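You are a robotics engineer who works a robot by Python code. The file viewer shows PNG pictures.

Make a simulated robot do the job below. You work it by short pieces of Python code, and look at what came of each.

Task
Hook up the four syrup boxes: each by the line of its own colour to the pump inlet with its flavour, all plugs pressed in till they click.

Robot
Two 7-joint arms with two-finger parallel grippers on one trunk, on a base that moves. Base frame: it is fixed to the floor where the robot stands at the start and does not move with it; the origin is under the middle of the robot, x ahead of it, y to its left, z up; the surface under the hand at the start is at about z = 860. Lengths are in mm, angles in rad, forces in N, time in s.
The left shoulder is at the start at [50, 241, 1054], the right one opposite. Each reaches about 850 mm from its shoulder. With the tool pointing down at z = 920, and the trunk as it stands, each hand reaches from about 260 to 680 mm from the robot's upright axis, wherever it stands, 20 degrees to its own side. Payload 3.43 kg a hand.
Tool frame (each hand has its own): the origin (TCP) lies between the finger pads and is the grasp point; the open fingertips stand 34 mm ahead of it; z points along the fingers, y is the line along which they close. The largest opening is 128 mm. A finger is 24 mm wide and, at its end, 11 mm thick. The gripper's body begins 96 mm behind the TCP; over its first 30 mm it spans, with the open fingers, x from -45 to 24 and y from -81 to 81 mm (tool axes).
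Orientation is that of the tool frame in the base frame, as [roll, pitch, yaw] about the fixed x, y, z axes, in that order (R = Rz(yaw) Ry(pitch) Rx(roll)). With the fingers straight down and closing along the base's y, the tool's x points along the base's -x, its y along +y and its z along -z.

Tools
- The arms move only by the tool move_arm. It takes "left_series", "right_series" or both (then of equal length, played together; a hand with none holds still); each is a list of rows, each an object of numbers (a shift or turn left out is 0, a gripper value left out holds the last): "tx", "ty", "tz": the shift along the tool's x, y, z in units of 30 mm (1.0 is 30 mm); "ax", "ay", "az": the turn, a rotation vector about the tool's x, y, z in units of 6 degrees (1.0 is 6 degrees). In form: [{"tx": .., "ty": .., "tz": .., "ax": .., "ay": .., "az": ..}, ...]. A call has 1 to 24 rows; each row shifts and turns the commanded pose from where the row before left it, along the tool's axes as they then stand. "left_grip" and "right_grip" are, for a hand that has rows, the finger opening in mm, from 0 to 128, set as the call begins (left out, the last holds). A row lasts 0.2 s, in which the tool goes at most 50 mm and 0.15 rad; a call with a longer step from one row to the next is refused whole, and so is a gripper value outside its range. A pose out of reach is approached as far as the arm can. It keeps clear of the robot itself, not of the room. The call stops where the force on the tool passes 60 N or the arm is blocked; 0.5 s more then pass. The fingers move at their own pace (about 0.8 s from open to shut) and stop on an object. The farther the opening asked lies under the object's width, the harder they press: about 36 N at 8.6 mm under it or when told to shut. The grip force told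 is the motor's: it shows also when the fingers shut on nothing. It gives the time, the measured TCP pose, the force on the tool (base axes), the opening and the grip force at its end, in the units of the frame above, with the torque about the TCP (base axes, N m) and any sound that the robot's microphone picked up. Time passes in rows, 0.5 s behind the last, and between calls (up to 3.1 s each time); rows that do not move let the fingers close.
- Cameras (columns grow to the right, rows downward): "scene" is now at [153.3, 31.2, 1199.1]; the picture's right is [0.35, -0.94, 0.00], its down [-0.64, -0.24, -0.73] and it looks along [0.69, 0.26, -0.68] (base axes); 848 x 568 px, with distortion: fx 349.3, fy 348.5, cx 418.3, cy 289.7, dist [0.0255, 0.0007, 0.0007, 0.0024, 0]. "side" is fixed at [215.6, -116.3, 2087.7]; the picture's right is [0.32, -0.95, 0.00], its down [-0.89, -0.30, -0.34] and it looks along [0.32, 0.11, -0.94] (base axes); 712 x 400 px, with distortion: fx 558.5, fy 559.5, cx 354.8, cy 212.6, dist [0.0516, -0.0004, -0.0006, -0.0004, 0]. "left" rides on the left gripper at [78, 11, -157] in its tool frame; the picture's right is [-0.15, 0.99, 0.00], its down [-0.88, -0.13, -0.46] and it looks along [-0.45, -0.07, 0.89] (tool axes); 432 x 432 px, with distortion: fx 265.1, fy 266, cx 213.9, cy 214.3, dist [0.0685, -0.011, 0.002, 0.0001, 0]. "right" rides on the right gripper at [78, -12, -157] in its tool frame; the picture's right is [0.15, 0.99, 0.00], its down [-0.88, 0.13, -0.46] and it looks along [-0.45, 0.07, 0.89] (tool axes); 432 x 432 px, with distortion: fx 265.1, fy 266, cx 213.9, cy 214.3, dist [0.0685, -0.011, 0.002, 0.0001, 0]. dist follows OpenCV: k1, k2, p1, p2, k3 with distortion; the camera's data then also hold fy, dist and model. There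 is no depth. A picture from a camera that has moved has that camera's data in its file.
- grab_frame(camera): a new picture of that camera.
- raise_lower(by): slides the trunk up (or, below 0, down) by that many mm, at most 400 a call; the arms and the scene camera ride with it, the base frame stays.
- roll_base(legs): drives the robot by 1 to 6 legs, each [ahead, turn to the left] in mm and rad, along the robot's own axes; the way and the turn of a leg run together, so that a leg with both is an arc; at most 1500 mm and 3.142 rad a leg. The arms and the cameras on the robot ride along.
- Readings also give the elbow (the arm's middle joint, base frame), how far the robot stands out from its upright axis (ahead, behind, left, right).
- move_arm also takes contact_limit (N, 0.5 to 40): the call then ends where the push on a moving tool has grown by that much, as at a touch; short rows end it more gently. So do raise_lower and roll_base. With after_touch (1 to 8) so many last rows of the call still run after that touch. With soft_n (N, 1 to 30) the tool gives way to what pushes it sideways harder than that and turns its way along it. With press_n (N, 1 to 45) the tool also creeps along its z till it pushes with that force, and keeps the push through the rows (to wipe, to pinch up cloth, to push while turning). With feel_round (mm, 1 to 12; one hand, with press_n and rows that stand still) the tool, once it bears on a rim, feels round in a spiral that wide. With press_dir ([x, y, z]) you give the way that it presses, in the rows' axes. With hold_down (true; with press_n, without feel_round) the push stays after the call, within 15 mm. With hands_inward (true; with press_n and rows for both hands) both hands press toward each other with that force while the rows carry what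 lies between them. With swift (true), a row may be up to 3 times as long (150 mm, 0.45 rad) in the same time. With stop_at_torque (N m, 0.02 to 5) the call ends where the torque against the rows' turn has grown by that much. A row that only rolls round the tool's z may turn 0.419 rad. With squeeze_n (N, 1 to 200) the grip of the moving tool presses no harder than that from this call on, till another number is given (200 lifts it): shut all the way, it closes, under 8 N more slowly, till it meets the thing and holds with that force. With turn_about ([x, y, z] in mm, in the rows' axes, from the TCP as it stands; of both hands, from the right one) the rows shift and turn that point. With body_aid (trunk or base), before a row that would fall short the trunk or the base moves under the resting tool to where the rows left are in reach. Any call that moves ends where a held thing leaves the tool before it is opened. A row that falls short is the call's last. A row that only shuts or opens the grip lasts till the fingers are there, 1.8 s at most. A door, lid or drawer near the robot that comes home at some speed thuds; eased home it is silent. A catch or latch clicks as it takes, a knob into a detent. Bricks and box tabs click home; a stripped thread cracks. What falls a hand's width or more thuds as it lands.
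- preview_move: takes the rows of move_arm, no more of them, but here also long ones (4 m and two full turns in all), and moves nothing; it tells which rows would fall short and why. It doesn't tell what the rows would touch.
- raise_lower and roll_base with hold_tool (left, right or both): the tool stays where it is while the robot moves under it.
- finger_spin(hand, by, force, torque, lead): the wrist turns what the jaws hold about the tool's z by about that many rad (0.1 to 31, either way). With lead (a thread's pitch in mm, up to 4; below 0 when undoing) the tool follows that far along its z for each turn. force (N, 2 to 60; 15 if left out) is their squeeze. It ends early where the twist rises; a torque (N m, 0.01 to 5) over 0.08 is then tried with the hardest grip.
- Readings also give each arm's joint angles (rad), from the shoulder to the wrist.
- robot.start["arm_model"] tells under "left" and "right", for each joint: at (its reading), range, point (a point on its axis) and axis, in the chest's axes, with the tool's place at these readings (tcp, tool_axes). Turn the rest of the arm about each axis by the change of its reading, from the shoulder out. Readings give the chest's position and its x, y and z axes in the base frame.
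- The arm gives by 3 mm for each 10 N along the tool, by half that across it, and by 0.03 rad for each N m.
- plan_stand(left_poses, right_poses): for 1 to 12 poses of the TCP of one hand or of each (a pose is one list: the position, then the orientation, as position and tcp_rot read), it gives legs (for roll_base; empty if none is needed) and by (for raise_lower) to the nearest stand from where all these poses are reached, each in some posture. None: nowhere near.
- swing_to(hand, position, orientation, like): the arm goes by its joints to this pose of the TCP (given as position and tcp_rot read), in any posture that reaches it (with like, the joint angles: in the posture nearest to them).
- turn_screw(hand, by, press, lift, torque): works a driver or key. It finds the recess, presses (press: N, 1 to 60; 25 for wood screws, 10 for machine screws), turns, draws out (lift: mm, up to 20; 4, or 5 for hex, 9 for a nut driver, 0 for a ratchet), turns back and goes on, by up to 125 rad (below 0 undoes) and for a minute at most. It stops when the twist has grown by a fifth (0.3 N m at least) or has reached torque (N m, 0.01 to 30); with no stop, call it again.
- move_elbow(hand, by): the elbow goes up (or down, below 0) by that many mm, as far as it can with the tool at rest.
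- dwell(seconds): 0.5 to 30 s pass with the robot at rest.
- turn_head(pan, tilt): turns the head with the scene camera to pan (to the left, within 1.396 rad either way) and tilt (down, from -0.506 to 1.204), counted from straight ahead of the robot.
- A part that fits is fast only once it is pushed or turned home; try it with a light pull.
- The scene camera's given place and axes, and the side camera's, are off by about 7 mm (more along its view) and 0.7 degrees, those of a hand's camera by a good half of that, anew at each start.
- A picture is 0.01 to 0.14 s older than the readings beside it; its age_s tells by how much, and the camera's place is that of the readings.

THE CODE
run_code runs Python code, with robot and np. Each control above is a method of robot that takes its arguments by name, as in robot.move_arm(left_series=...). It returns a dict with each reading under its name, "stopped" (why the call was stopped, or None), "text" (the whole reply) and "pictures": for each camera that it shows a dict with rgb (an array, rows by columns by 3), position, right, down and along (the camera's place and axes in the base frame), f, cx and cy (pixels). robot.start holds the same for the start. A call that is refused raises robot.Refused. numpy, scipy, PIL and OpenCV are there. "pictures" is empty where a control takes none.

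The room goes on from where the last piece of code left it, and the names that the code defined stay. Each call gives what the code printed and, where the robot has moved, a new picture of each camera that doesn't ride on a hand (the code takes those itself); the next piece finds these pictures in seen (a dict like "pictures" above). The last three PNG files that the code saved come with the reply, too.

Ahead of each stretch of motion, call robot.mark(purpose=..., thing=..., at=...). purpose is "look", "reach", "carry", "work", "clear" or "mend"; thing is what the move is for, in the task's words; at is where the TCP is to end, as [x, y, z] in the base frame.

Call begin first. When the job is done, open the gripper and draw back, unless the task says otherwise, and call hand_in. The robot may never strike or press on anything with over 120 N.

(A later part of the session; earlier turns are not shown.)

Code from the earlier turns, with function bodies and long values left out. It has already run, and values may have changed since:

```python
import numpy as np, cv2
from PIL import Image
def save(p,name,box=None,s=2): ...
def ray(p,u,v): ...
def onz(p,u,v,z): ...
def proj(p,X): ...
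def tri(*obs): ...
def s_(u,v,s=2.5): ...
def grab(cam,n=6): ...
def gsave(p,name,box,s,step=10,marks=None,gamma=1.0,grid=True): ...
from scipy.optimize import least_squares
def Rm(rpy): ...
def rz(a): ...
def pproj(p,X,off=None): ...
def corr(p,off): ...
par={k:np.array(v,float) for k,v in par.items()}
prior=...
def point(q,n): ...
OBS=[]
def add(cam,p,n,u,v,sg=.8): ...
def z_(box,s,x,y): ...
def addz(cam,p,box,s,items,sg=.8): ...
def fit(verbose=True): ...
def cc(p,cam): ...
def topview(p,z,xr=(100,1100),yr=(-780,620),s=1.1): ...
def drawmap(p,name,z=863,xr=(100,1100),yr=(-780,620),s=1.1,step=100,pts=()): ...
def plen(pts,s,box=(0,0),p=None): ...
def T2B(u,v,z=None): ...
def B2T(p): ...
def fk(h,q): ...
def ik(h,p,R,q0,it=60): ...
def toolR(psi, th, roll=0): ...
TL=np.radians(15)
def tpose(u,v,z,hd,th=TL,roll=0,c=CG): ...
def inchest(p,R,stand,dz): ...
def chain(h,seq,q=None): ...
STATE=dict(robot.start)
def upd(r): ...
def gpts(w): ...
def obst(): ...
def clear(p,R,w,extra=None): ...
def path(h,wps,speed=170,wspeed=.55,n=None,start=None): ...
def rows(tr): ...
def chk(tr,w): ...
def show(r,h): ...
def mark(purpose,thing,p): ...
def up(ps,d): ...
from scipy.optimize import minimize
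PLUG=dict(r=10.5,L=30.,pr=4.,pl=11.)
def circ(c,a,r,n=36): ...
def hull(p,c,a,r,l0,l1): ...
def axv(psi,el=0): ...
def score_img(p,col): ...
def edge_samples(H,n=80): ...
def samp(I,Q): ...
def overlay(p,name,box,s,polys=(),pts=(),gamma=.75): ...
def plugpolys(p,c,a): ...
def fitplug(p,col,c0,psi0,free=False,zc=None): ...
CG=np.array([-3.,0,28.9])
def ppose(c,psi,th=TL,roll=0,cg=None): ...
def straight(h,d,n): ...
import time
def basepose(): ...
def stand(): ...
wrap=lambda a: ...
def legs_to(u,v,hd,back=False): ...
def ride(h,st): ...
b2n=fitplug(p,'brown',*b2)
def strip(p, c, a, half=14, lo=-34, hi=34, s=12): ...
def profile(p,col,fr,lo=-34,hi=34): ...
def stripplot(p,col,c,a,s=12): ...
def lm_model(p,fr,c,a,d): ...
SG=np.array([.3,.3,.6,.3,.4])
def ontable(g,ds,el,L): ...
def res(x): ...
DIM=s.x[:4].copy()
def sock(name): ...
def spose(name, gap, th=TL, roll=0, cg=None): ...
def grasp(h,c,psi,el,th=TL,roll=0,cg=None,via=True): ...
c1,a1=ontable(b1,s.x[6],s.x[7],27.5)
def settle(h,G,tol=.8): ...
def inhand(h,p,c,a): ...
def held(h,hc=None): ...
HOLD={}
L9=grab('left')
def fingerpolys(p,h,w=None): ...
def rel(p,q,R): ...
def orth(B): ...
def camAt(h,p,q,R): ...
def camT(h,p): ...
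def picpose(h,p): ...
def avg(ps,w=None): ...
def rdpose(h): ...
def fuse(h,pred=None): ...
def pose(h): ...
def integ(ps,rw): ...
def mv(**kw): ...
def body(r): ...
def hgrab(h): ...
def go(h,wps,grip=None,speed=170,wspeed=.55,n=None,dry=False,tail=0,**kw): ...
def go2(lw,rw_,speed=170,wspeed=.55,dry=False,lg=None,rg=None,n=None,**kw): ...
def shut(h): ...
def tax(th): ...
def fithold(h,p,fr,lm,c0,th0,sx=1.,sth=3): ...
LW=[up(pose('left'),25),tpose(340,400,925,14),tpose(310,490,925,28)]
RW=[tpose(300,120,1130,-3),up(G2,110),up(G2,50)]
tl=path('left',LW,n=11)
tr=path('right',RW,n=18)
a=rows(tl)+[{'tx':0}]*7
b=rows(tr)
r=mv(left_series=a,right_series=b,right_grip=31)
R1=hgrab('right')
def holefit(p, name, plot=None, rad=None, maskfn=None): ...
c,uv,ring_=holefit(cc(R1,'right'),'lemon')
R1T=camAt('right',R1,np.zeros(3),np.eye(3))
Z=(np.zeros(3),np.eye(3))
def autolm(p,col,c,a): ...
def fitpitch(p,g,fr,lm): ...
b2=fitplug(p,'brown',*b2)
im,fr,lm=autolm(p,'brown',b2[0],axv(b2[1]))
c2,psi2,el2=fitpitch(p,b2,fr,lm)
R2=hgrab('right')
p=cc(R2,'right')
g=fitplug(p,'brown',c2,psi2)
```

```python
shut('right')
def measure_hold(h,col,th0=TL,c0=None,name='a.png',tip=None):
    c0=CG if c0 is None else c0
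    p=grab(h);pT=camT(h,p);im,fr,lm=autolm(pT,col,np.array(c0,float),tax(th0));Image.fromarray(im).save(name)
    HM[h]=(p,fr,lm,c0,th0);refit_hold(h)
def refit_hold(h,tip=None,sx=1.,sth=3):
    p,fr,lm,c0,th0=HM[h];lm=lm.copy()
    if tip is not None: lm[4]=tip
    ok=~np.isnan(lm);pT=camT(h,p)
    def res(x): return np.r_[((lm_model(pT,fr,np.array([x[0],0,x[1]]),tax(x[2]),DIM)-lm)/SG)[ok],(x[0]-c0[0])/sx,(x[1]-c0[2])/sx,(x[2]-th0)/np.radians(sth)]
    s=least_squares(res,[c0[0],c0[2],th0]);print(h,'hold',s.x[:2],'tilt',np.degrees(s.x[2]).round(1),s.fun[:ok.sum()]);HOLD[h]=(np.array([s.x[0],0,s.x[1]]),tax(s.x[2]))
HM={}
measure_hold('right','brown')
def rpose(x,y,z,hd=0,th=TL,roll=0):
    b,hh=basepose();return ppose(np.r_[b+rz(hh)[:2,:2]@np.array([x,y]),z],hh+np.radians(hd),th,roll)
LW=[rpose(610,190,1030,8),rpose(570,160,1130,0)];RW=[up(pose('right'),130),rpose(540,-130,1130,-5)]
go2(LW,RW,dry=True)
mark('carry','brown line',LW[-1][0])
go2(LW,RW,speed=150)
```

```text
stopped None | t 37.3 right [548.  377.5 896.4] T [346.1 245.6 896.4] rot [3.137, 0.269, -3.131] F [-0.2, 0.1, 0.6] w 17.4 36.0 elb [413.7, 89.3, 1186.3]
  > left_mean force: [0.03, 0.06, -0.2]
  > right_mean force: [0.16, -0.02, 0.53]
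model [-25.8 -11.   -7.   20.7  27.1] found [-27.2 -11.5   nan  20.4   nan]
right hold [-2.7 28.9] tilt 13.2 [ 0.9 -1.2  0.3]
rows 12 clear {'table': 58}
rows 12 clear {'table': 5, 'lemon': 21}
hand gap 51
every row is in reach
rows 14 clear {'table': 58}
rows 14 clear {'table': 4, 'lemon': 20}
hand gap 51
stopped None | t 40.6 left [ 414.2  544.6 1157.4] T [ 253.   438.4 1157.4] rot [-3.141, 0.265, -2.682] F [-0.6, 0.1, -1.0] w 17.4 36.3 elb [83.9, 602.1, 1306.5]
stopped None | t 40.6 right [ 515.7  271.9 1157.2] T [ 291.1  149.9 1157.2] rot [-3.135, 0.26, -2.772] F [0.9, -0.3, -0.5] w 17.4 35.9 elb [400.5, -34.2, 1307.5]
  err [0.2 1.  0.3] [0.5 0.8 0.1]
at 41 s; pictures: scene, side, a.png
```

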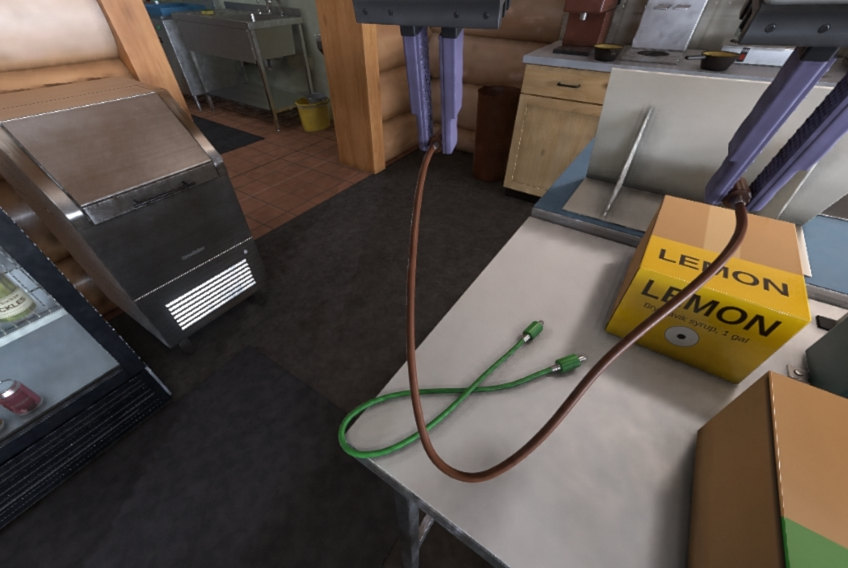

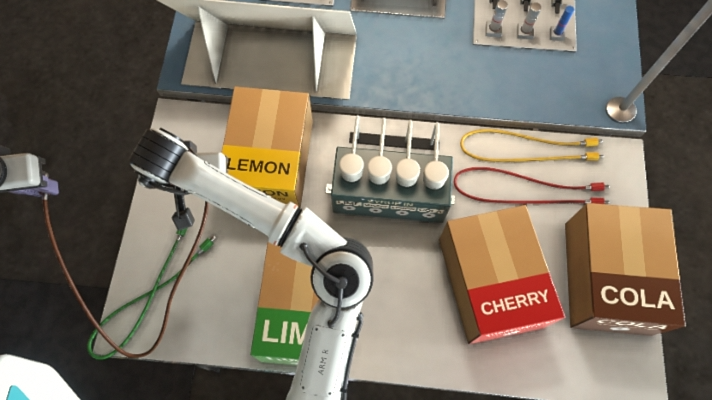

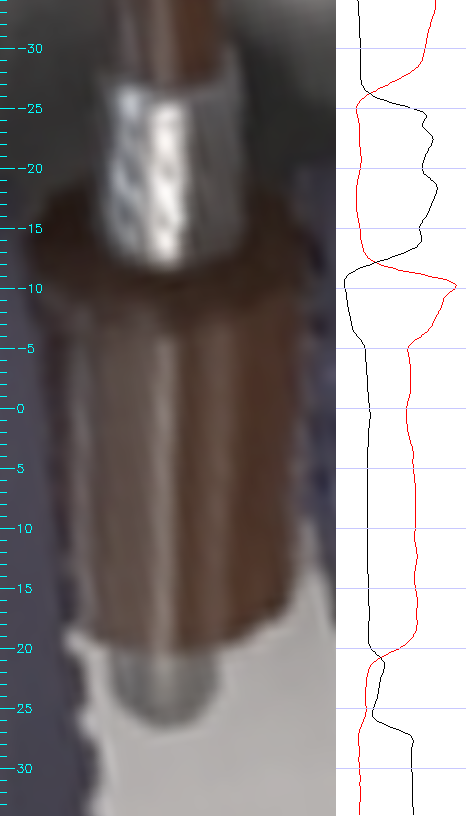

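```python
HM['right']=HM['right'][:2]+(np.array([-26.4,-11.7,-6.8,20.3,26.7]),)+HM['right'][3:];refit_hold('right')
X,e=tri((cc(seen['scene'],'scene'),470,478),(cc(seen['side'],'side'),138,356));b,hh=basepose();print(X,e,B2T(X),rz(-hh)[:2,:2]@(X[:2]-b))
s3=(-262,-465,0)
print(legs_to(*s3))
chain('left',[('carry',s3,90,tpose(308,-305,1130,0)),('cola in',s3,90,spose(3,0,roll=np.radians(15)))],np.array(STATE['left_joint angles']))
chain('right',[('carry',s3,90,tpose(278,-595,1130,0)),('pre',s3,90,spose('cola',40)),('cola box',s3,90,spose('cola',0))],np.array(STATE['right_joint angles']));
```

```text
right hold [-2.6 28.9] tilt 14.9 [ 0.2  0.5 -1.2 -0.   0. ]
[ 201.4  295.2 1027. ] [3.4, 3.4] [ -10.1  242.8 1027. ] [259.   31.5]
[[0, -1.8164338004143448], [617.1521117878535, 0], [0, 1.5825812739216136]]
carry        err   0.0 q [ 2.19  0.45 -1.78  1.26  1.89 -1.62  0.79] tcp [560.  160.   13.1] reach 516 elb [286.9 358.4 163.1]
cola in      err   0.0 q [ 1.76  0.68 -1.85  1.4   1.78 -1.07  0.71] tcp [ 603.4  188.3 -213.8] reach 493 elb [299.7 420.9  42.6]
carry        err   0.0 q [ 2.15  0.45 -1.66  1.38 -1.3   1.67 -2.21] tcp [ 530.  -130.    13.1] reach 496 elb [ 291.9 -357.8  156.1]
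pre          err   0.0 q [ 1.94  1.1  -1.9   2.47 -1.72  1.38 -1.77] tcp [ 349.3 -222.9 -212.9] reach 239 elb [ 199.9 -508.3   51.5]
cola box     err   0.0 q [ 1.92  1.04 -1.9   2.32 -1.71  1.35 -1.85] tcp [ 389.3 -222.7 -212.9] reach 279 elb [ 215.  -498.8   53.8]
at 41 s; pictures: none, as the robot has not moved
```

```python
s3=(-250,-440,-12)
mark('carry','brown line',ride('left',s3))
r=body(robot.roll_base(legs=legs_to(*s3)));print(r['text']);print(stand())
r=body(robot.turn_head(pan=0.0,tilt=0.75))
```

```text
time: 51.9
left_position: [692.9, -238.0, 1159.1]
left_tcp_rot: [-3.14, 0.262, -3.104]
left_ft_force: [0.1, -1.0, -0.7]
left_wrist_torque: [0.02, -0.03, 0.05]
left_gripper_width: 17.4
left_gripper_force: 35.9
left_joint angles: [2.185, 0.461, -1.78, 1.274, 1.883, -1.618, 0.796]
left_elbow: [416.3, -48.6, 1307.8]
right_position: [671.8, -527.7, 1157.8]
right_tcp_rot: [-3.137, 0.262, 3.091]
right_ft_force: [0.4, 0.0, -0.9]
right_wrist_torque: [0.0, -0.03, -0.03]
right_gripper_width: 17.4
right_gripper_force: 36.5
right_joint angles: [2.154, 0.422, -1.674, 1.37, -1.302, 1.682, -2.121]
right_elbow: [442.5, -760.6, 1305.0]
trunk travel left (down, up): [-318.0, 83.0]
robot x, y, heading: [138.9, -421.2, 0.028]
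stands out: [580.0, 280.0, 431.0, 415.0]
chest position: [138.9, -418.4, 1146.8]
chest axes: [[0.9996, 0.0299, -0.0001], [-0.0299, 0.9996, 0.0], [0.0001, 0.0, 1.0]]
head pan, tilt: [0.36, 0.747]
[-231.  -441.6  -11.3]
at 53 s; pictures: scene, side
```

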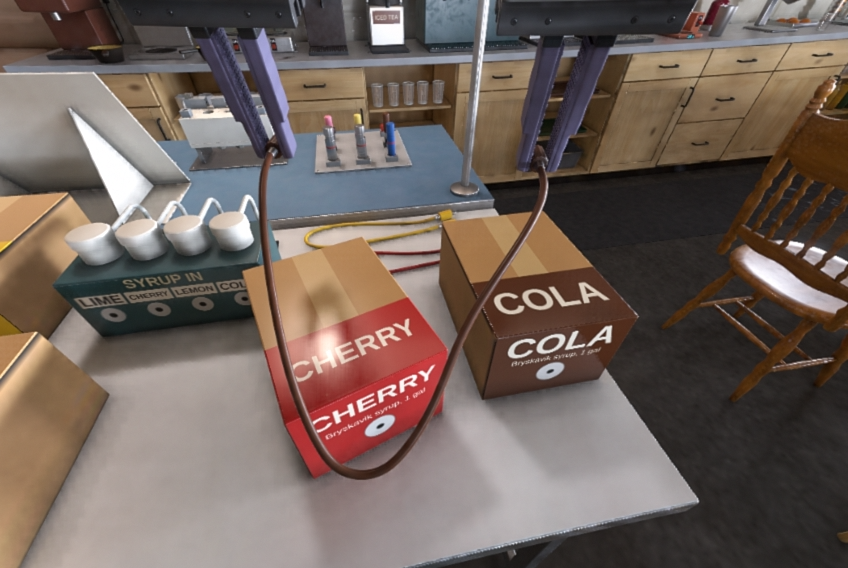

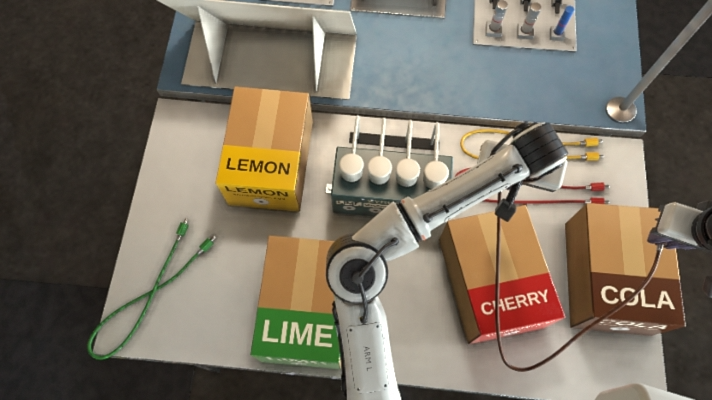

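```python
C7=grab('scene');p=cc(C7,'scene')
def modelpolys(p,names=('cherry','cola','pump')):
    out=[]
    for b in names:
        out.append(pproj(p,np.array([point(par,(b,0,j,k)) for j,k in((1,0),(1,1),(-1,1),(-1,0))])));out.append(pproj(p,np.array([point(par,(b,i,j,1)) for i,j in((0,1),(1,1),(1,-1),(0,-1))])))
    return out
rings=[]
for nm in('cherry','cola',0,1,2):
    c,uv,rg=holefit(p,nm);rings.append(rg);add('scene',C7,(nm,'h') if isinstance(nm,str) else ('pump','h',nm),*uv,.6)
overlay(p,'a.png',(230,200,650,490),4,modelpolys(p)+rings,gamma=.9)
gsave(C7,'b.png',(230,200,650,490),4,grid=False)
```

```text
cherry disc off (left,up) [2.38, 4.05] r 18.16
cola disc off (left,up) [2.28, 1.55] r 18.37
0 disc off (left,up) [2.3, 0.62] r 14.5
1 disc off (left,up) [2.49, 0.56] r 14.53
2 disc off (left,up) [2.62, 0.55] r 14.52
at 57 s; pictures: a.png, b.png
```

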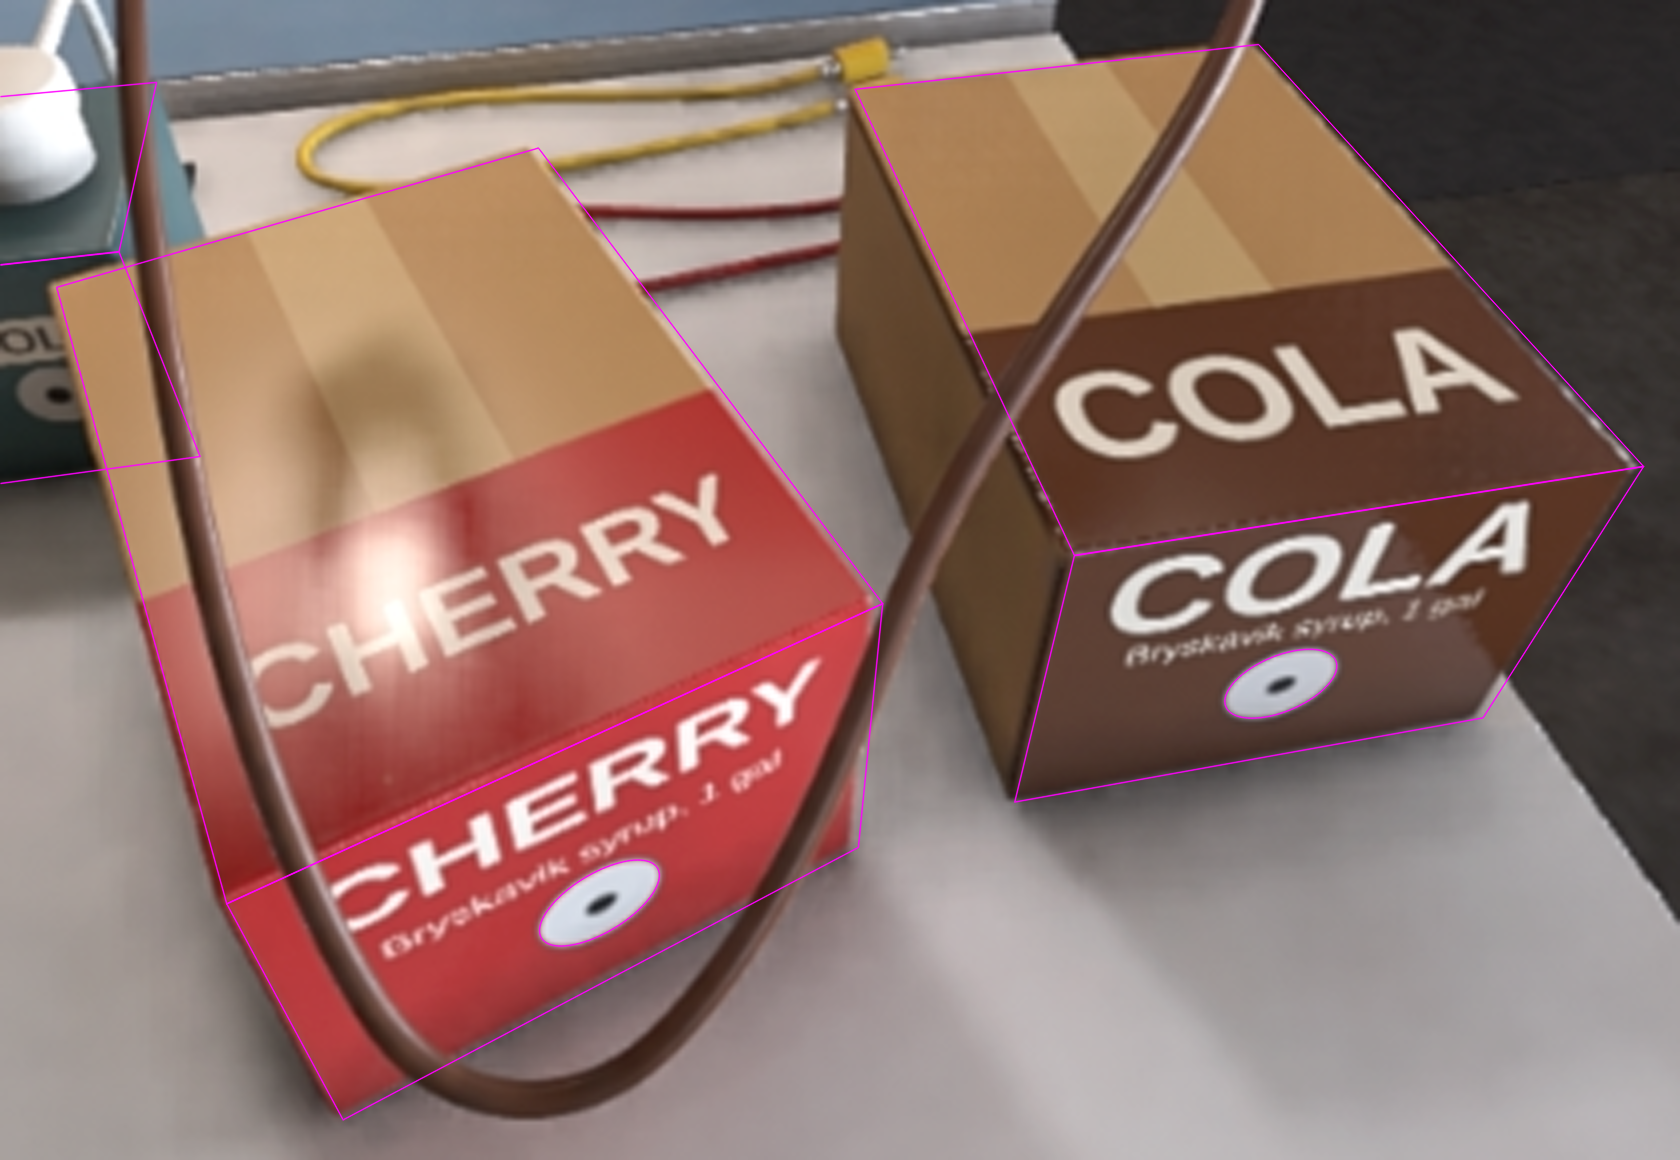

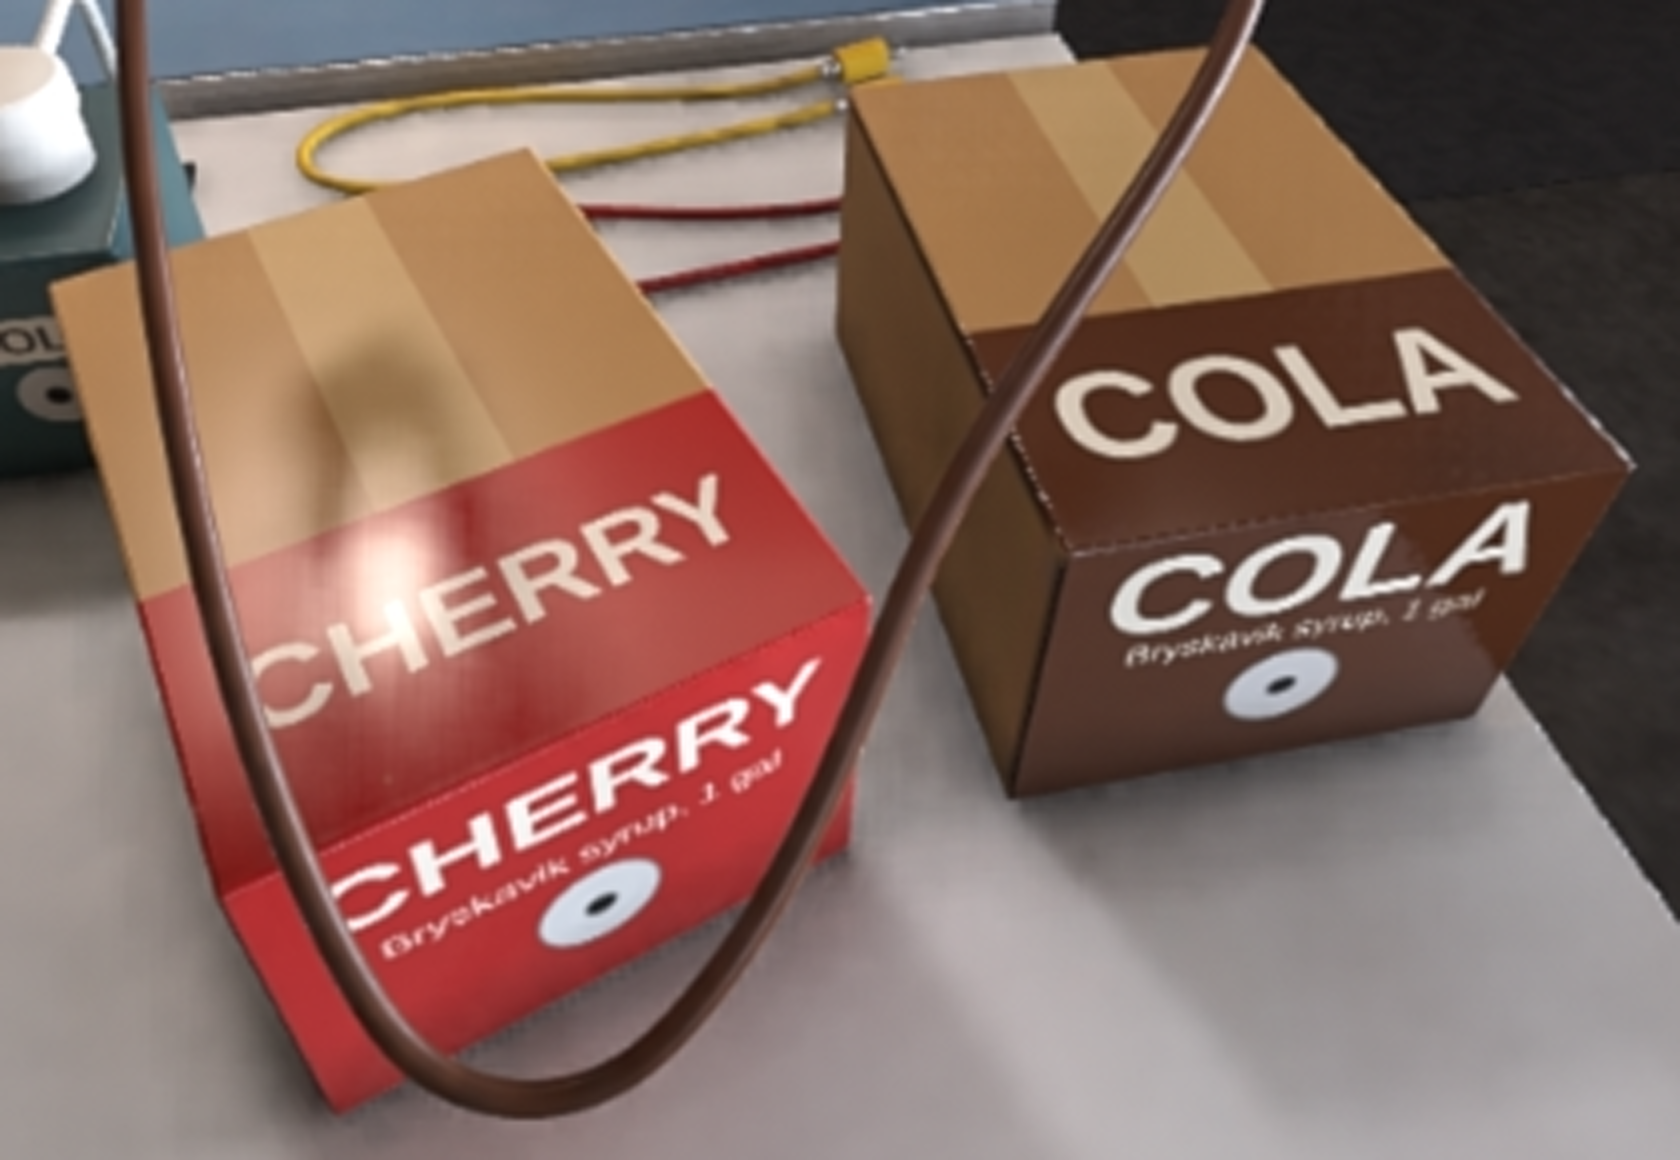

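```python
addz('scene',C7,(230,200),4,[(('cherry',1,1,1),49,284),(('cherry',1,-1,1),530,147),(('cherry','l',1,1),137,603),(('cherry','l',-1,1),712,388),(('cherry',0,1,1),218,896),(('cherry',0,-1,1),873,598),(('cherry',0,1,0),337,1114),(('cherry',0,-1,0),850,848),
 (('cola',1,1,1),848,88),(('cola',1,-1,1),1250,45),(('cola',0,1,1),1068,553),(('cola',0,-1,1),1637,465),(('cola',0,1,0),1010,799),(('cola',0,-1,0),1474,714),(('cola',1,1,0),836,333),(('cola','l',1,1),965,333),(('cola','l',-1,1),1452,267)])
def fit(verbose=True):
    pics={}
    for o in OBS:
        if o[2][0]!='fing' and o[0]!='side': pics.setdefault(id(o[1]),len(pics))
    keys=list(par);sz=[len(par[k]) for k in keys];ix=np.cumsum([0]+sz);n0=ix[-1]
    un=lambda x:{k:x[ix[i]:ix[i+1]] for i,k in enumerate(keys)}
    grp={}
    for i,o in enumerate(OBS): grp.setdefault((id(o[1]),o[0],o[2][0]=='fing'),[]).append(i)
    NS=np.array([.8,.8,.8,2,2,2.])
    def res(x):
        q=un(x);nu=x[n0:].reshape(-1,6);r=np.zeros((len(OBS),2))
        for (pid,c,fg),ii in grp.items():
            off=q[c]+(nu[pics[pid]] if pid in pics and not fg else 0)
            r[ii]=(pproj(OBS[ii[0]][1],np.array([point(q,OBS[i][2]) for i in ii]),off)-np.array([OBS[i][3:5] for i in ii]))/np.array([OBS[i][5] for i in ii])[:,None]
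        return np.concatenate([r.ravel()]+[(q[k]-m)/s for k,(m,s) in prior.items()]+[(nu/NS).ravel()])
    s=least_squares(res,np.r_[np.concatenate([par[k] for k in keys]),np.zeros(6*len(pics))],loss='soft_l1',f_scale=2,max_nfev=12)
    par.update({k:v.copy() for k,v in un(s.x).items()});sd=un(np.sqrt(np.diag(np.linalg.pinv(s.jac.T@s.jac))))
    if verbose:
        for k in keys[:13]: print(k,par[k],'+-',sd[k])
    rr=s.fun[:2*len(OBS)].reshape(-1,2);print('rms',np.sqrt((rr**2).mean()))
    for o,r in zip(OBS,rr):
        if np.abs(r).max()>2.2: print(o[0],o[2][:1] if o[2][0]=='fing' else o[2],r*o[5])
t0=time.time();fit();print(time.time()-t0)
refit_hold('right');fithold('left',L9,strip(cc(L9,'left'),c1,a1)[1] if False else fr_l if 'fr_l' in dir() else strip(camT('left',L9),*HOLD['left'])[1],np.zeros(5),CG,TL) if False else None
measure_hold('left','brown')
def hp(h): c,a=HOLD[h];return dict(th=float(np.arctan2(a[2],-a[0])),cg=c)
LP=spose(3,21,roll=np.radians(15),**hp('left'));RP=spose('cola',21,**hp('right'))
LW=[tpose(270,-260,1080,0),tpose(235,-225,960,0,roll=8),tpose(280,-250,908,0,roll=15),LP]
RW=[tpose(150,-685,1085,0),tpose(95,-688,990,0),tpose(88,-688,915,0),RP]
go2(LW,RW,dry=True)
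```

```text
z0 [859.7] +- [0.5]
box [169.1 238.4 128.4  91.   42.9] +- [0.4 0.6 0.5 0.4 0.6]
lime [290.2  31.2  13.3] +- [0.8 0.8 0.1]
lemon [595.7 236.4  12.8] +- [1.  0.8 0.2]
cherry [ 487.8 -366.9   30.5] +- [1.2 1.1 0.2]
cola [ 568.  -575.    13.4] +- [1.6 1.6 0.2]
pump [665.  -45.3  13. ] +- [1.2 1.  0.3]
pd [ 60.1  42.9 257.5 116.7 108.2] +- [0.4 0.8 1.2 1.6 1.2]
side [-1.7 -1.6  5.9  9.7  0.  -0.6] +- [2.7 3.1 2.4 2.6 2.2 1.9]
scene [ 1.6  1.3 10.3  0.3 -0.8 -2.6] +- [1.1 1.  1.3 1.7 1.9 1.8]
left [-0.   0.4 -2.1 -0.1  7.9 -0.7] +- [0.8 0.8 1.1 3.  3.5 2.4]
right [-2.4  1.5 -7.7 -0.1 -2.9  0.9] +- [0.8 0.9 1.1 3.5 3.5 2.6]
fing [11.5 64.5 34.2] +- [0.2 0.3 0.9]
rms 0.5359670287927317
6.029247045516968
right hold [-2.6 28.9] tilt 15.0 [ 0.2  0.5 -1.2  0.  -0.1]
model [-26.4 -11.3  -7.1  21.3  27.7] found [-26.6 -10.7   nan  22.1   nan]
left hold [-3.4 28.6] tilt 13.4 [ 0.7 -0.9  0.1]
rows 17 clear {'table': 29, 'lime': 24, 'cherry': 10, 'pump': 25, 'heads': 45}
rows 17 clear {'table': 34, 'cola': 24}
hand gap 123
every row is in reach
at 61 s; pictures: scene, side, a.png
```

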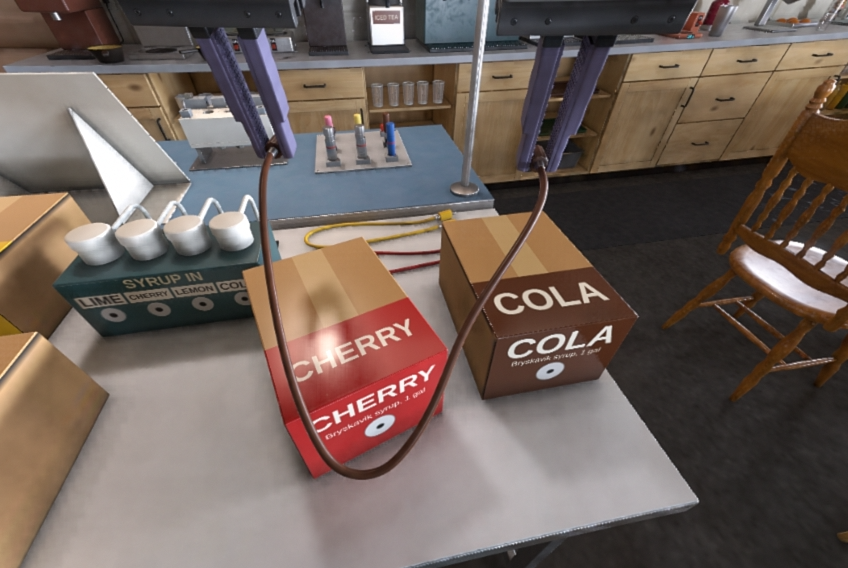

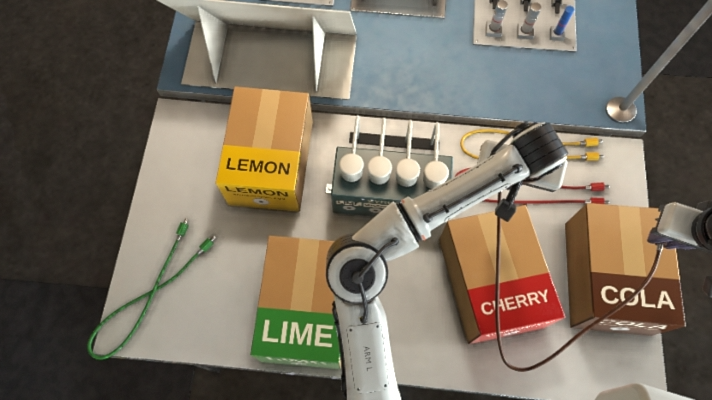

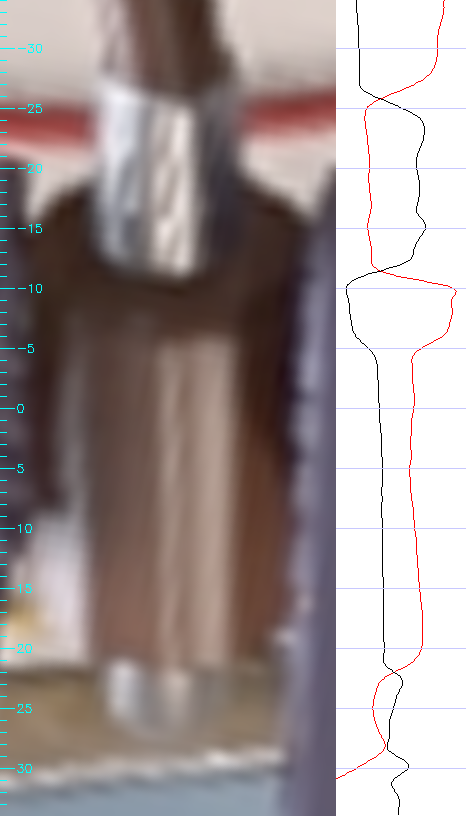

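```python
def setlm(h,lm): HM[h]=HM[h][:2]+(np.array(lm,float),)+HM[h][3:];refit_hold(h)
setlm('left',[-25.9,-11,-5.8,21.8,27.6])
LP=spose(3,22,roll=np.radians(15),**hp('left'));RP=spose('cola',22,**hp('right'))
LW[-1]=LP;RW[-1]=RP
mark('carry','brown line plugs to the cola inlet and cola box',LP[0])
go2(LW,RW,speed=130)
def sockview(h,name,fn):
    p=hgrab(h);pc=cc(p,h);hh,psi=sock(name);a=axv(psi);e1=np.cross([0,0,1.],a);t=np.linspace(0,2*np.pi,60);r=14.5 if isinstance(name,int) else 18.
    rg=pproj(pc,hh+r*(np.outer(np.cos(t),e1)+np.outer(np.sin(t),[0,0,1.])))
    overlay(pc,fn,(165,165,270,275),10,[rg]+plugpolys(pc,*held(h))[:1],[pproj(pc,hh)[0]]);return p
L10=sockview('left',3,'a.png');R3=sockview('right','cola','b.png')
```

```text
left hold [-3.1 28.6] tilt 15.6 [ 0.2  0.7 -1.2 -0.7  0.4]
rows 21 clear {'table': 29, 'lime': 25, 'cherry': 10, 'pump': 26, 'heads': 48}
rows 21 clear {'table': 34, 'cola': 25}
hand gap 123
stopped None | t 65.7 left [ 639.6 -137.   927.9] T [ 320.6 -276.4  927.9] rot [-2.872, 0.26, -2.843] F [-0.9, -0.1, -1.3] w 17.3 36.1 elb [332.6, 90.2, 1200.9]
stopped None | t 65.7 right [ 524.5 -585.9  930. ] T [ 108.1 -688.2  930. ] rot [3.14, 0.259, -2.912] F [0.8, 0.5, -0.2] w 17.4 36.2 elb [396.7, -889.8, 1203.7]
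  err [ 1.2 -0.2 -0.6] [ 1.1 -0.3  0.1]
at 67 s; pictures: scene, side, a.png, b.png
```

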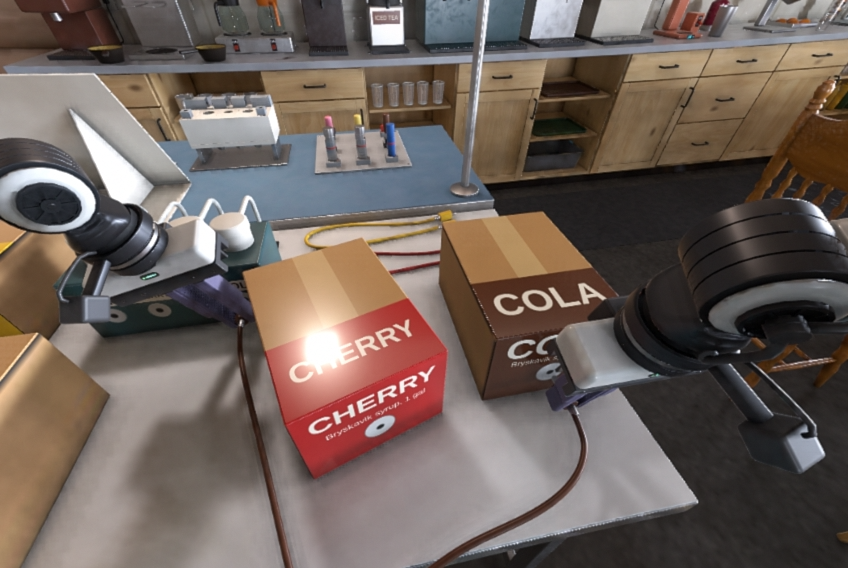

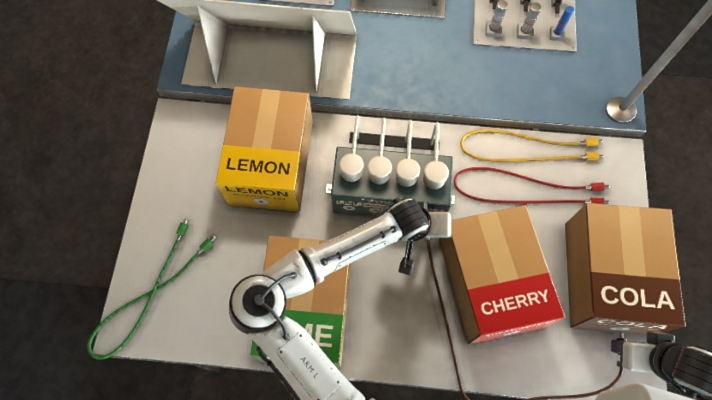

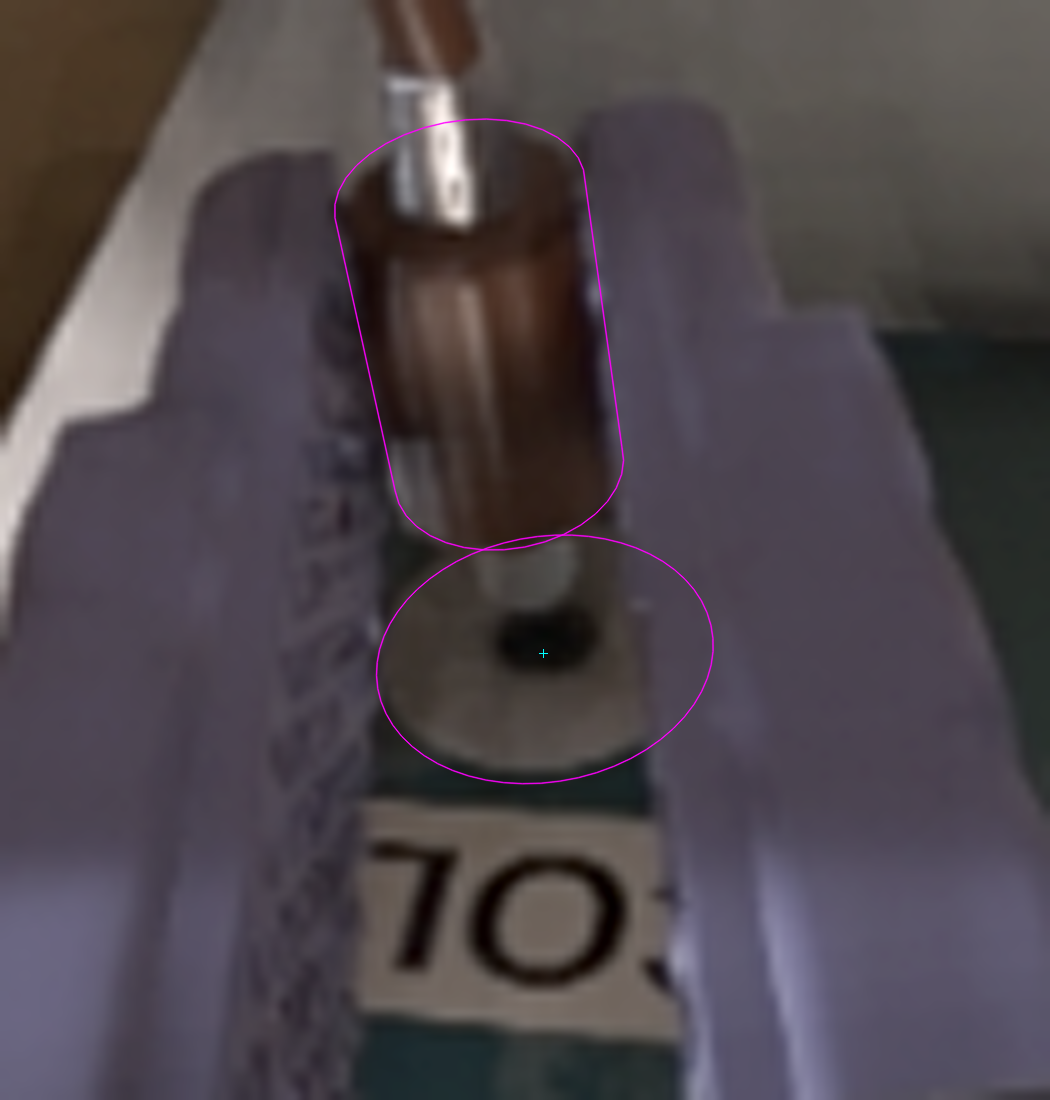

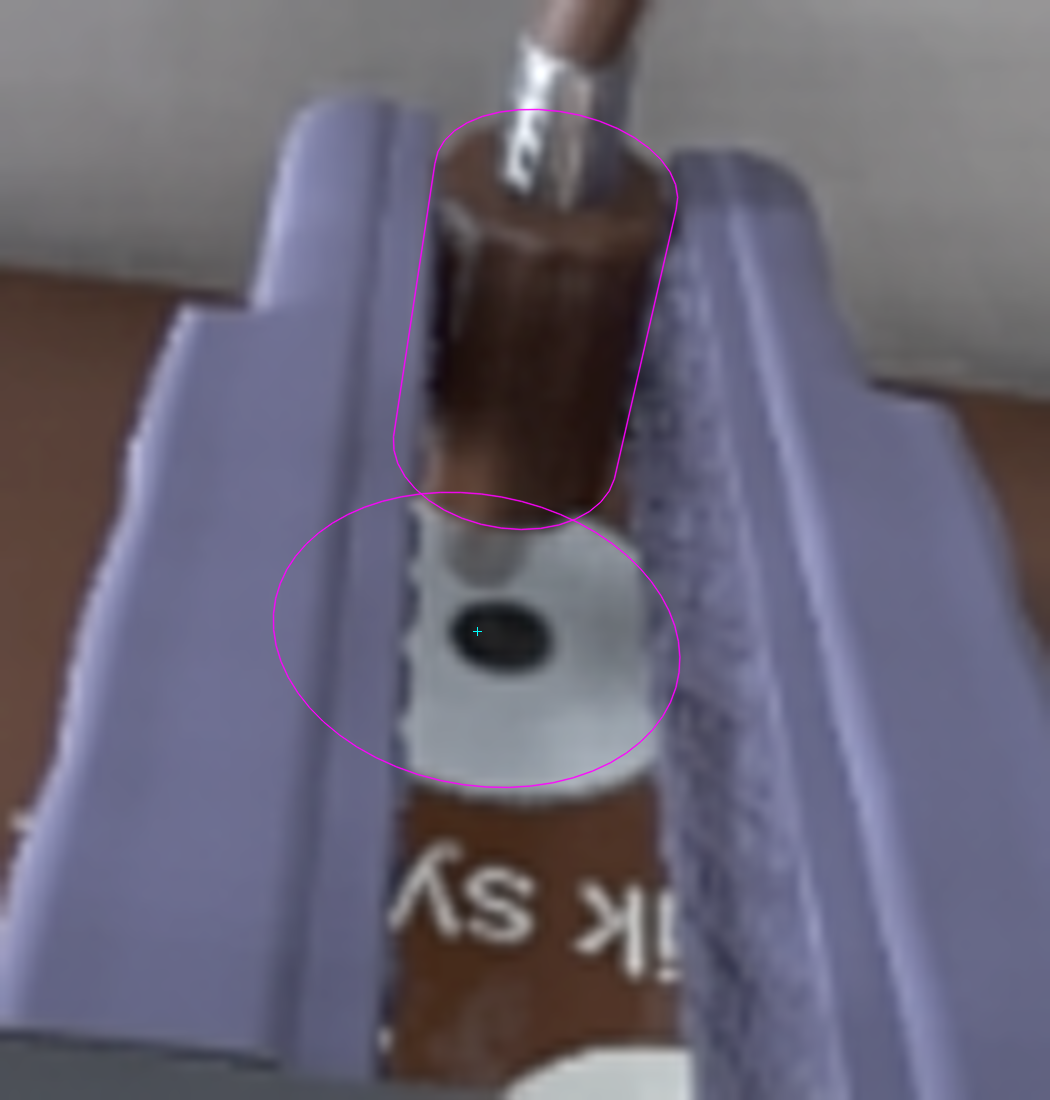

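```python
def aim(h,p,name,hole,pin,box=(165,165),s=10):
    pc=cc(p,h);hh,psi=sock(name);a=axv(psi);e1=np.cross([0,0,1.],a)
    o,d=ray(pc,*z_(box,s,*hole));X=o+d*((hh-o)@d)
    c,ah=held(h);sph=c+ah*(PLUG['L']/2+PLUG['pl']-PLUG['pr'])
    o2,d2=ray(pc,*z_(box,s,*pin));Y=o2+d2*((sph-o2)@d2);yt=pose(h)[1][:,1];lat=(Y-sph)@yt
    tip=c+ah*(PLUG['L']/2+PLUG['pl'])+yt*lat;D=X-tip
    print(h,name,'hole-model (axial,left,up)',np.array([(X-hh)@a,(X-hh)@e1,(X-hh)[2]]),'pin lat',round(lat,1),'| tip->hole',np.array([D@a,D@e1,D[2]]),'axis err deg (yaw,pitch)',np.degrees([ah@e1,ah[2]]))
    return D-a*(D@a),D@a,a
AL=aim('left',L10,3,(547,641),(530,566));AR=aim('right',R3,'cola',(501,637),(487,548))
```

```text
left 3 hole-model (axial,left,up) [-0.7  0.2 -0.8] pin lat 0.4 | tip->hole [ 5.7  0.3 -0.1] axis err deg (yaw,pitch) [ 0.  -0.1]
right cola hole-model (axial,left,up) [0.1 2.1 0.3] pin lat 0.0 | tip->hole [6.7 2.7 0.3] axis err deg (yaw,pitch) [-0.1 -0.1]
at 67 s; pictures: none, as the robot has not moved
```

```python
def push(h,A,depth,limit,step=2.,pre=True):
    lat,dist,a=A;rw=[]
    if pre and np.linalg.norm(lat)>.4: rw+=straight(h,lat+a*min(2,dist/2),1);dist=dist-min(2,dist/2)
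    L=dist+depth;rw+=straight(h,a*L,int(np.ceil(L/step)))
    p0=pose(h)[0];r=mv(**{h+'_series':rw},contact_limit=limit);d=pose(h)[0]-p0
    print('went',round(d@a,1),'of which in hole',round(d@a-A[1],1),'side',d-a*(d@a)-lat,'F axial',round(np.array(STATE[h+'_ft_force'])@a,1),'F',STATE[h+'_ft_force'],'M',STATE[h+'_wrist_torque'])
    for l in r['text'].split('\n'):
        if not l.startswith(('left','right','trunk','robot x','stands','chest','head')): print('  >',l)
    return r
mark('work','brown line plug into the cola inlet',pose('left')[0]+AL[2]*20)
r=push('left',AL,17,25)
L11=sockview('left',3,'a.png')
```

```text
went 5.0 of which in hole -0.8 side [ 0.2 -0.8 -0.5] F axial -4.5 F [-4.3, -1.3, -0.1] M [-0.02, 0.05, 0.03]
  > time: 69.6
  > stopped in row 11 (left hand): the force on the tool changed by as much as was asked; the commanded pose now lies on the row's line, as far along as the tool got
at 70 s; pictures: scene, side, a.png
```

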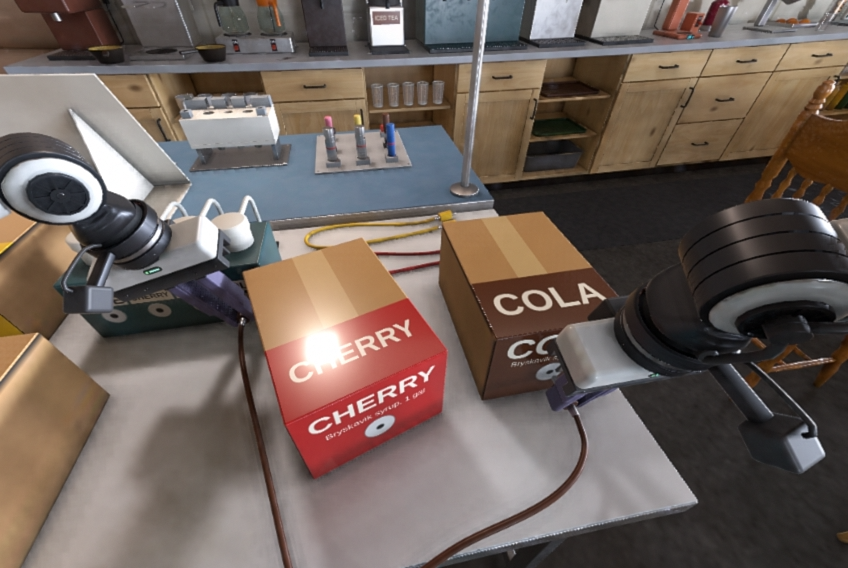

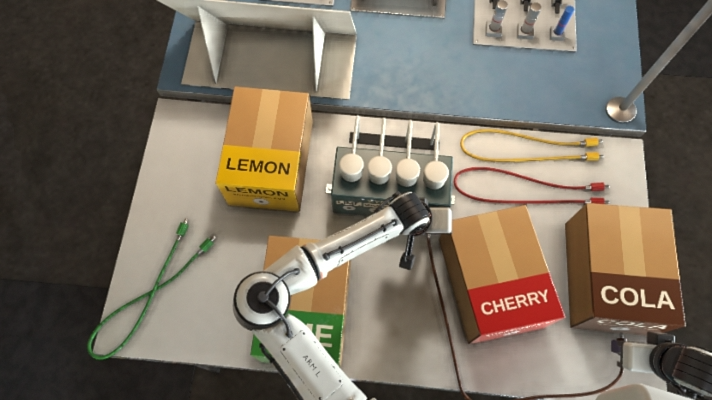

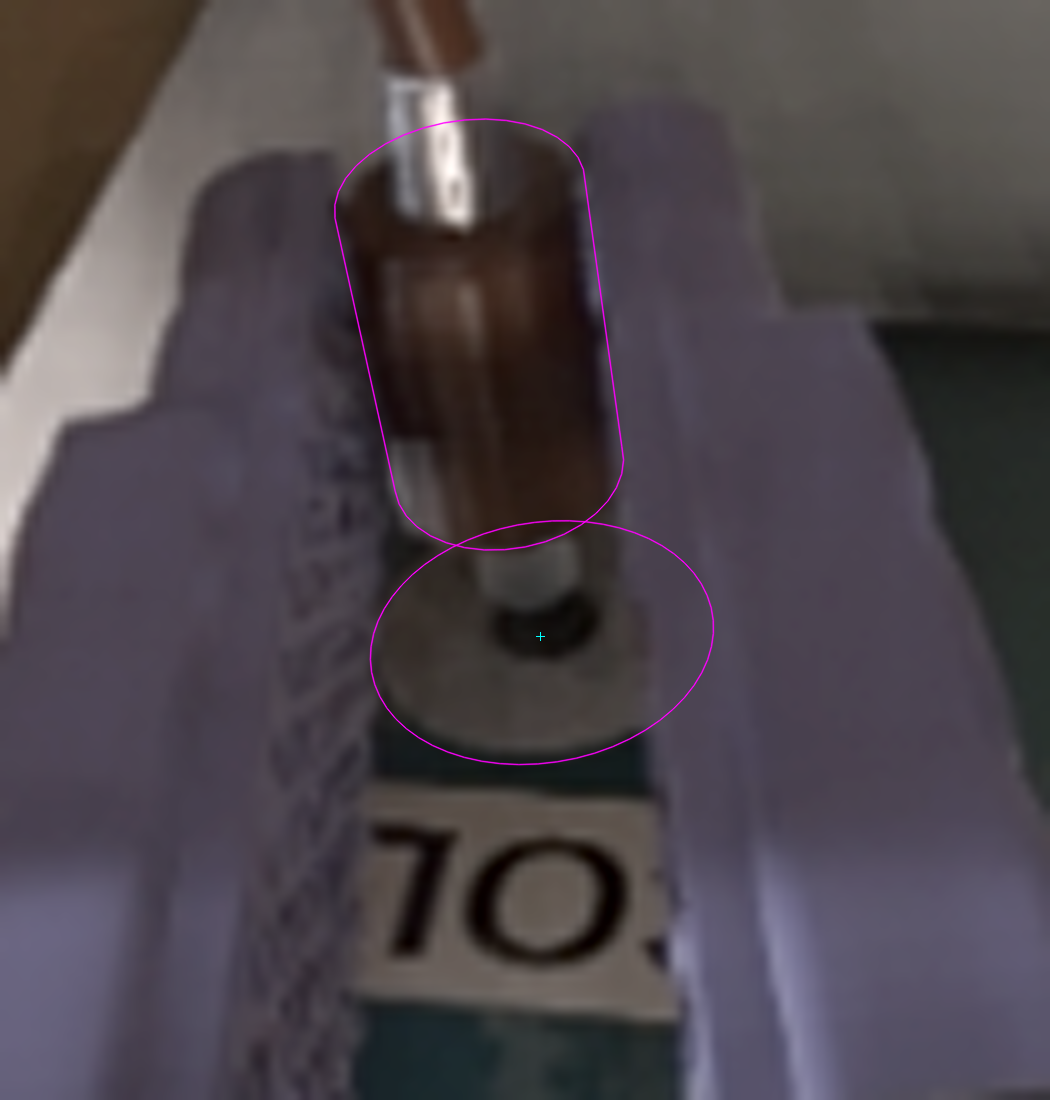

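```python
def point(q,n):
    if n[0]=='free': return q[n[1]]
    if n[0]=='tab': return np.r_[q[n[1]],q['z0']]
    if n[0]=='fing':
        _,pos,R,sx,sy,w=n; return pos+R@np.array([sx*q['fing'][0],sy*(q['fing'][1]-64+w/2),q['fing'][2]])
    o=q[n[0]];c_,s__=np.cos(np.radians(o[2])),np.sin(np.radians(o[2]))
    if n[0]=='pump':
        sp,hs,W,D,H=q['pd'];v=(-q['proud'][1],(1.5-n[2])*sp,hs) if n[1]=='h' else (n[1]*D,n[2]*W/2,n[3]*H)
    else:
        W,D,H,Ld,hs=q['box'];v=(-q['proud'][0],0,hs) if n[1]=='h' else (Ld if n[1]=='l' else n[1]*D,n[2]*W/2,n[3]*H)
    return np.array([o[0]+c_*v[0]-s__*v[1],o[1]+s__*v[0]+c_*v[1],q['z0'][0]+v[2]])
par['proud']=np.array([0.,0]);prior['proud']=(np.zeros(2),np.array([3.,3]))
add('left',L10,('pump','h',3),*z_((165,165),10,547,641),.5);add('left',L11,('pump','h',3),*z_((165,165),10,545,626),.5);add('right',R3,('cola','h'),*z_((165,165),10,501,637),.5)
fit();print('proud',par['proud'])
def aim_touch(h,p,name,hole,pin,box=(165,165),s=10):
    pc=cc(p,h);hh,psi=sock(name);a=axv(psi);e1=np.cross([0,0,1.],a);c,ah=held(h);sph=c+ah*(PLUG['L']/2+PLUG['pl']-PLUG['pr'])
    o2,d2=ray(pc,*z_(box,s,*pin));Y=o2+d2*((sph-o2)@d2);yt=pose(h)[1][:,1];tip=c+ah*(PLUG['L']/2+PLUG['pl'])+yt*((Y-sph)@yt)
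    o,d=ray(pc,*z_(box,s,*hole));X=o+d*((tip-o)@a)/(d@a);D=X-tip
    print('if touching: tip->hole (left,up)',np.array([D@e1,D[2]]),'hole height',round(X[2]-par['z0'][0],1),'hole-model axial',round((X-hh)@a,1));return D,0,a
A=aim_touch('left',L11,3,(545,626),(530,562))
gsave(L11,'a.png',(195,205,240,250),24,gamma=.45,grid=False)
```

```text
z0 [859.8] +- [0.5]
box [168.9 238.1 128.4  90.9  43.5] +- [0.3 0.5 0.5 0.4 0.7]
lime [290.1  31.4  13.3] +- [0.8 0.6 0.1]
lemon [595.4 236.5  12.8] +- [0.9 0.7 0.2]
cherry [ 487.4 -366.    30.5] +- [0.9 0.7 0.2]
cola [ 567.6 -573.6   13.4] +- [1.1 0.8 0.2]
pump [665.9 -44.5  12.9] +- [1.2 0.7 0.2]
pd [ 59.9  43.8 257.2 115.6 107.4] +- [0.4 0.9 1.1 1.6 1.2]
side [-1.6 -1.5  7.5  9.6 -0.4 -0.4] +- [2.7 3.1 1.9 2.6 2.1 1.5]
scene [ 1.3  1.3 10.5 -0.  -1.2 -2.7] +- [1.  1.  1.1 1.7 1.8 1.6]
left [-0.   0.4 -2.1 -0.   7.8 -0.3] +- [0.8 0.8 1.  2.9 3.4 2.4]
right [-2.4  1.5 -7.9  0.2 -3.1  1.3] +- [0.8 0.9 1.1 3.5 3.5 2.6]
fing [11.5 64.6 34.3] +- [0.2 0.3 0.8]
rms 0.5051892088912154
proud [0.6 2.8]
if touching: tip->hole (left,up) [1.6 3.7] hole height 44.0 hole-model axial -0.5
at 70 s; pictures: a.png
```

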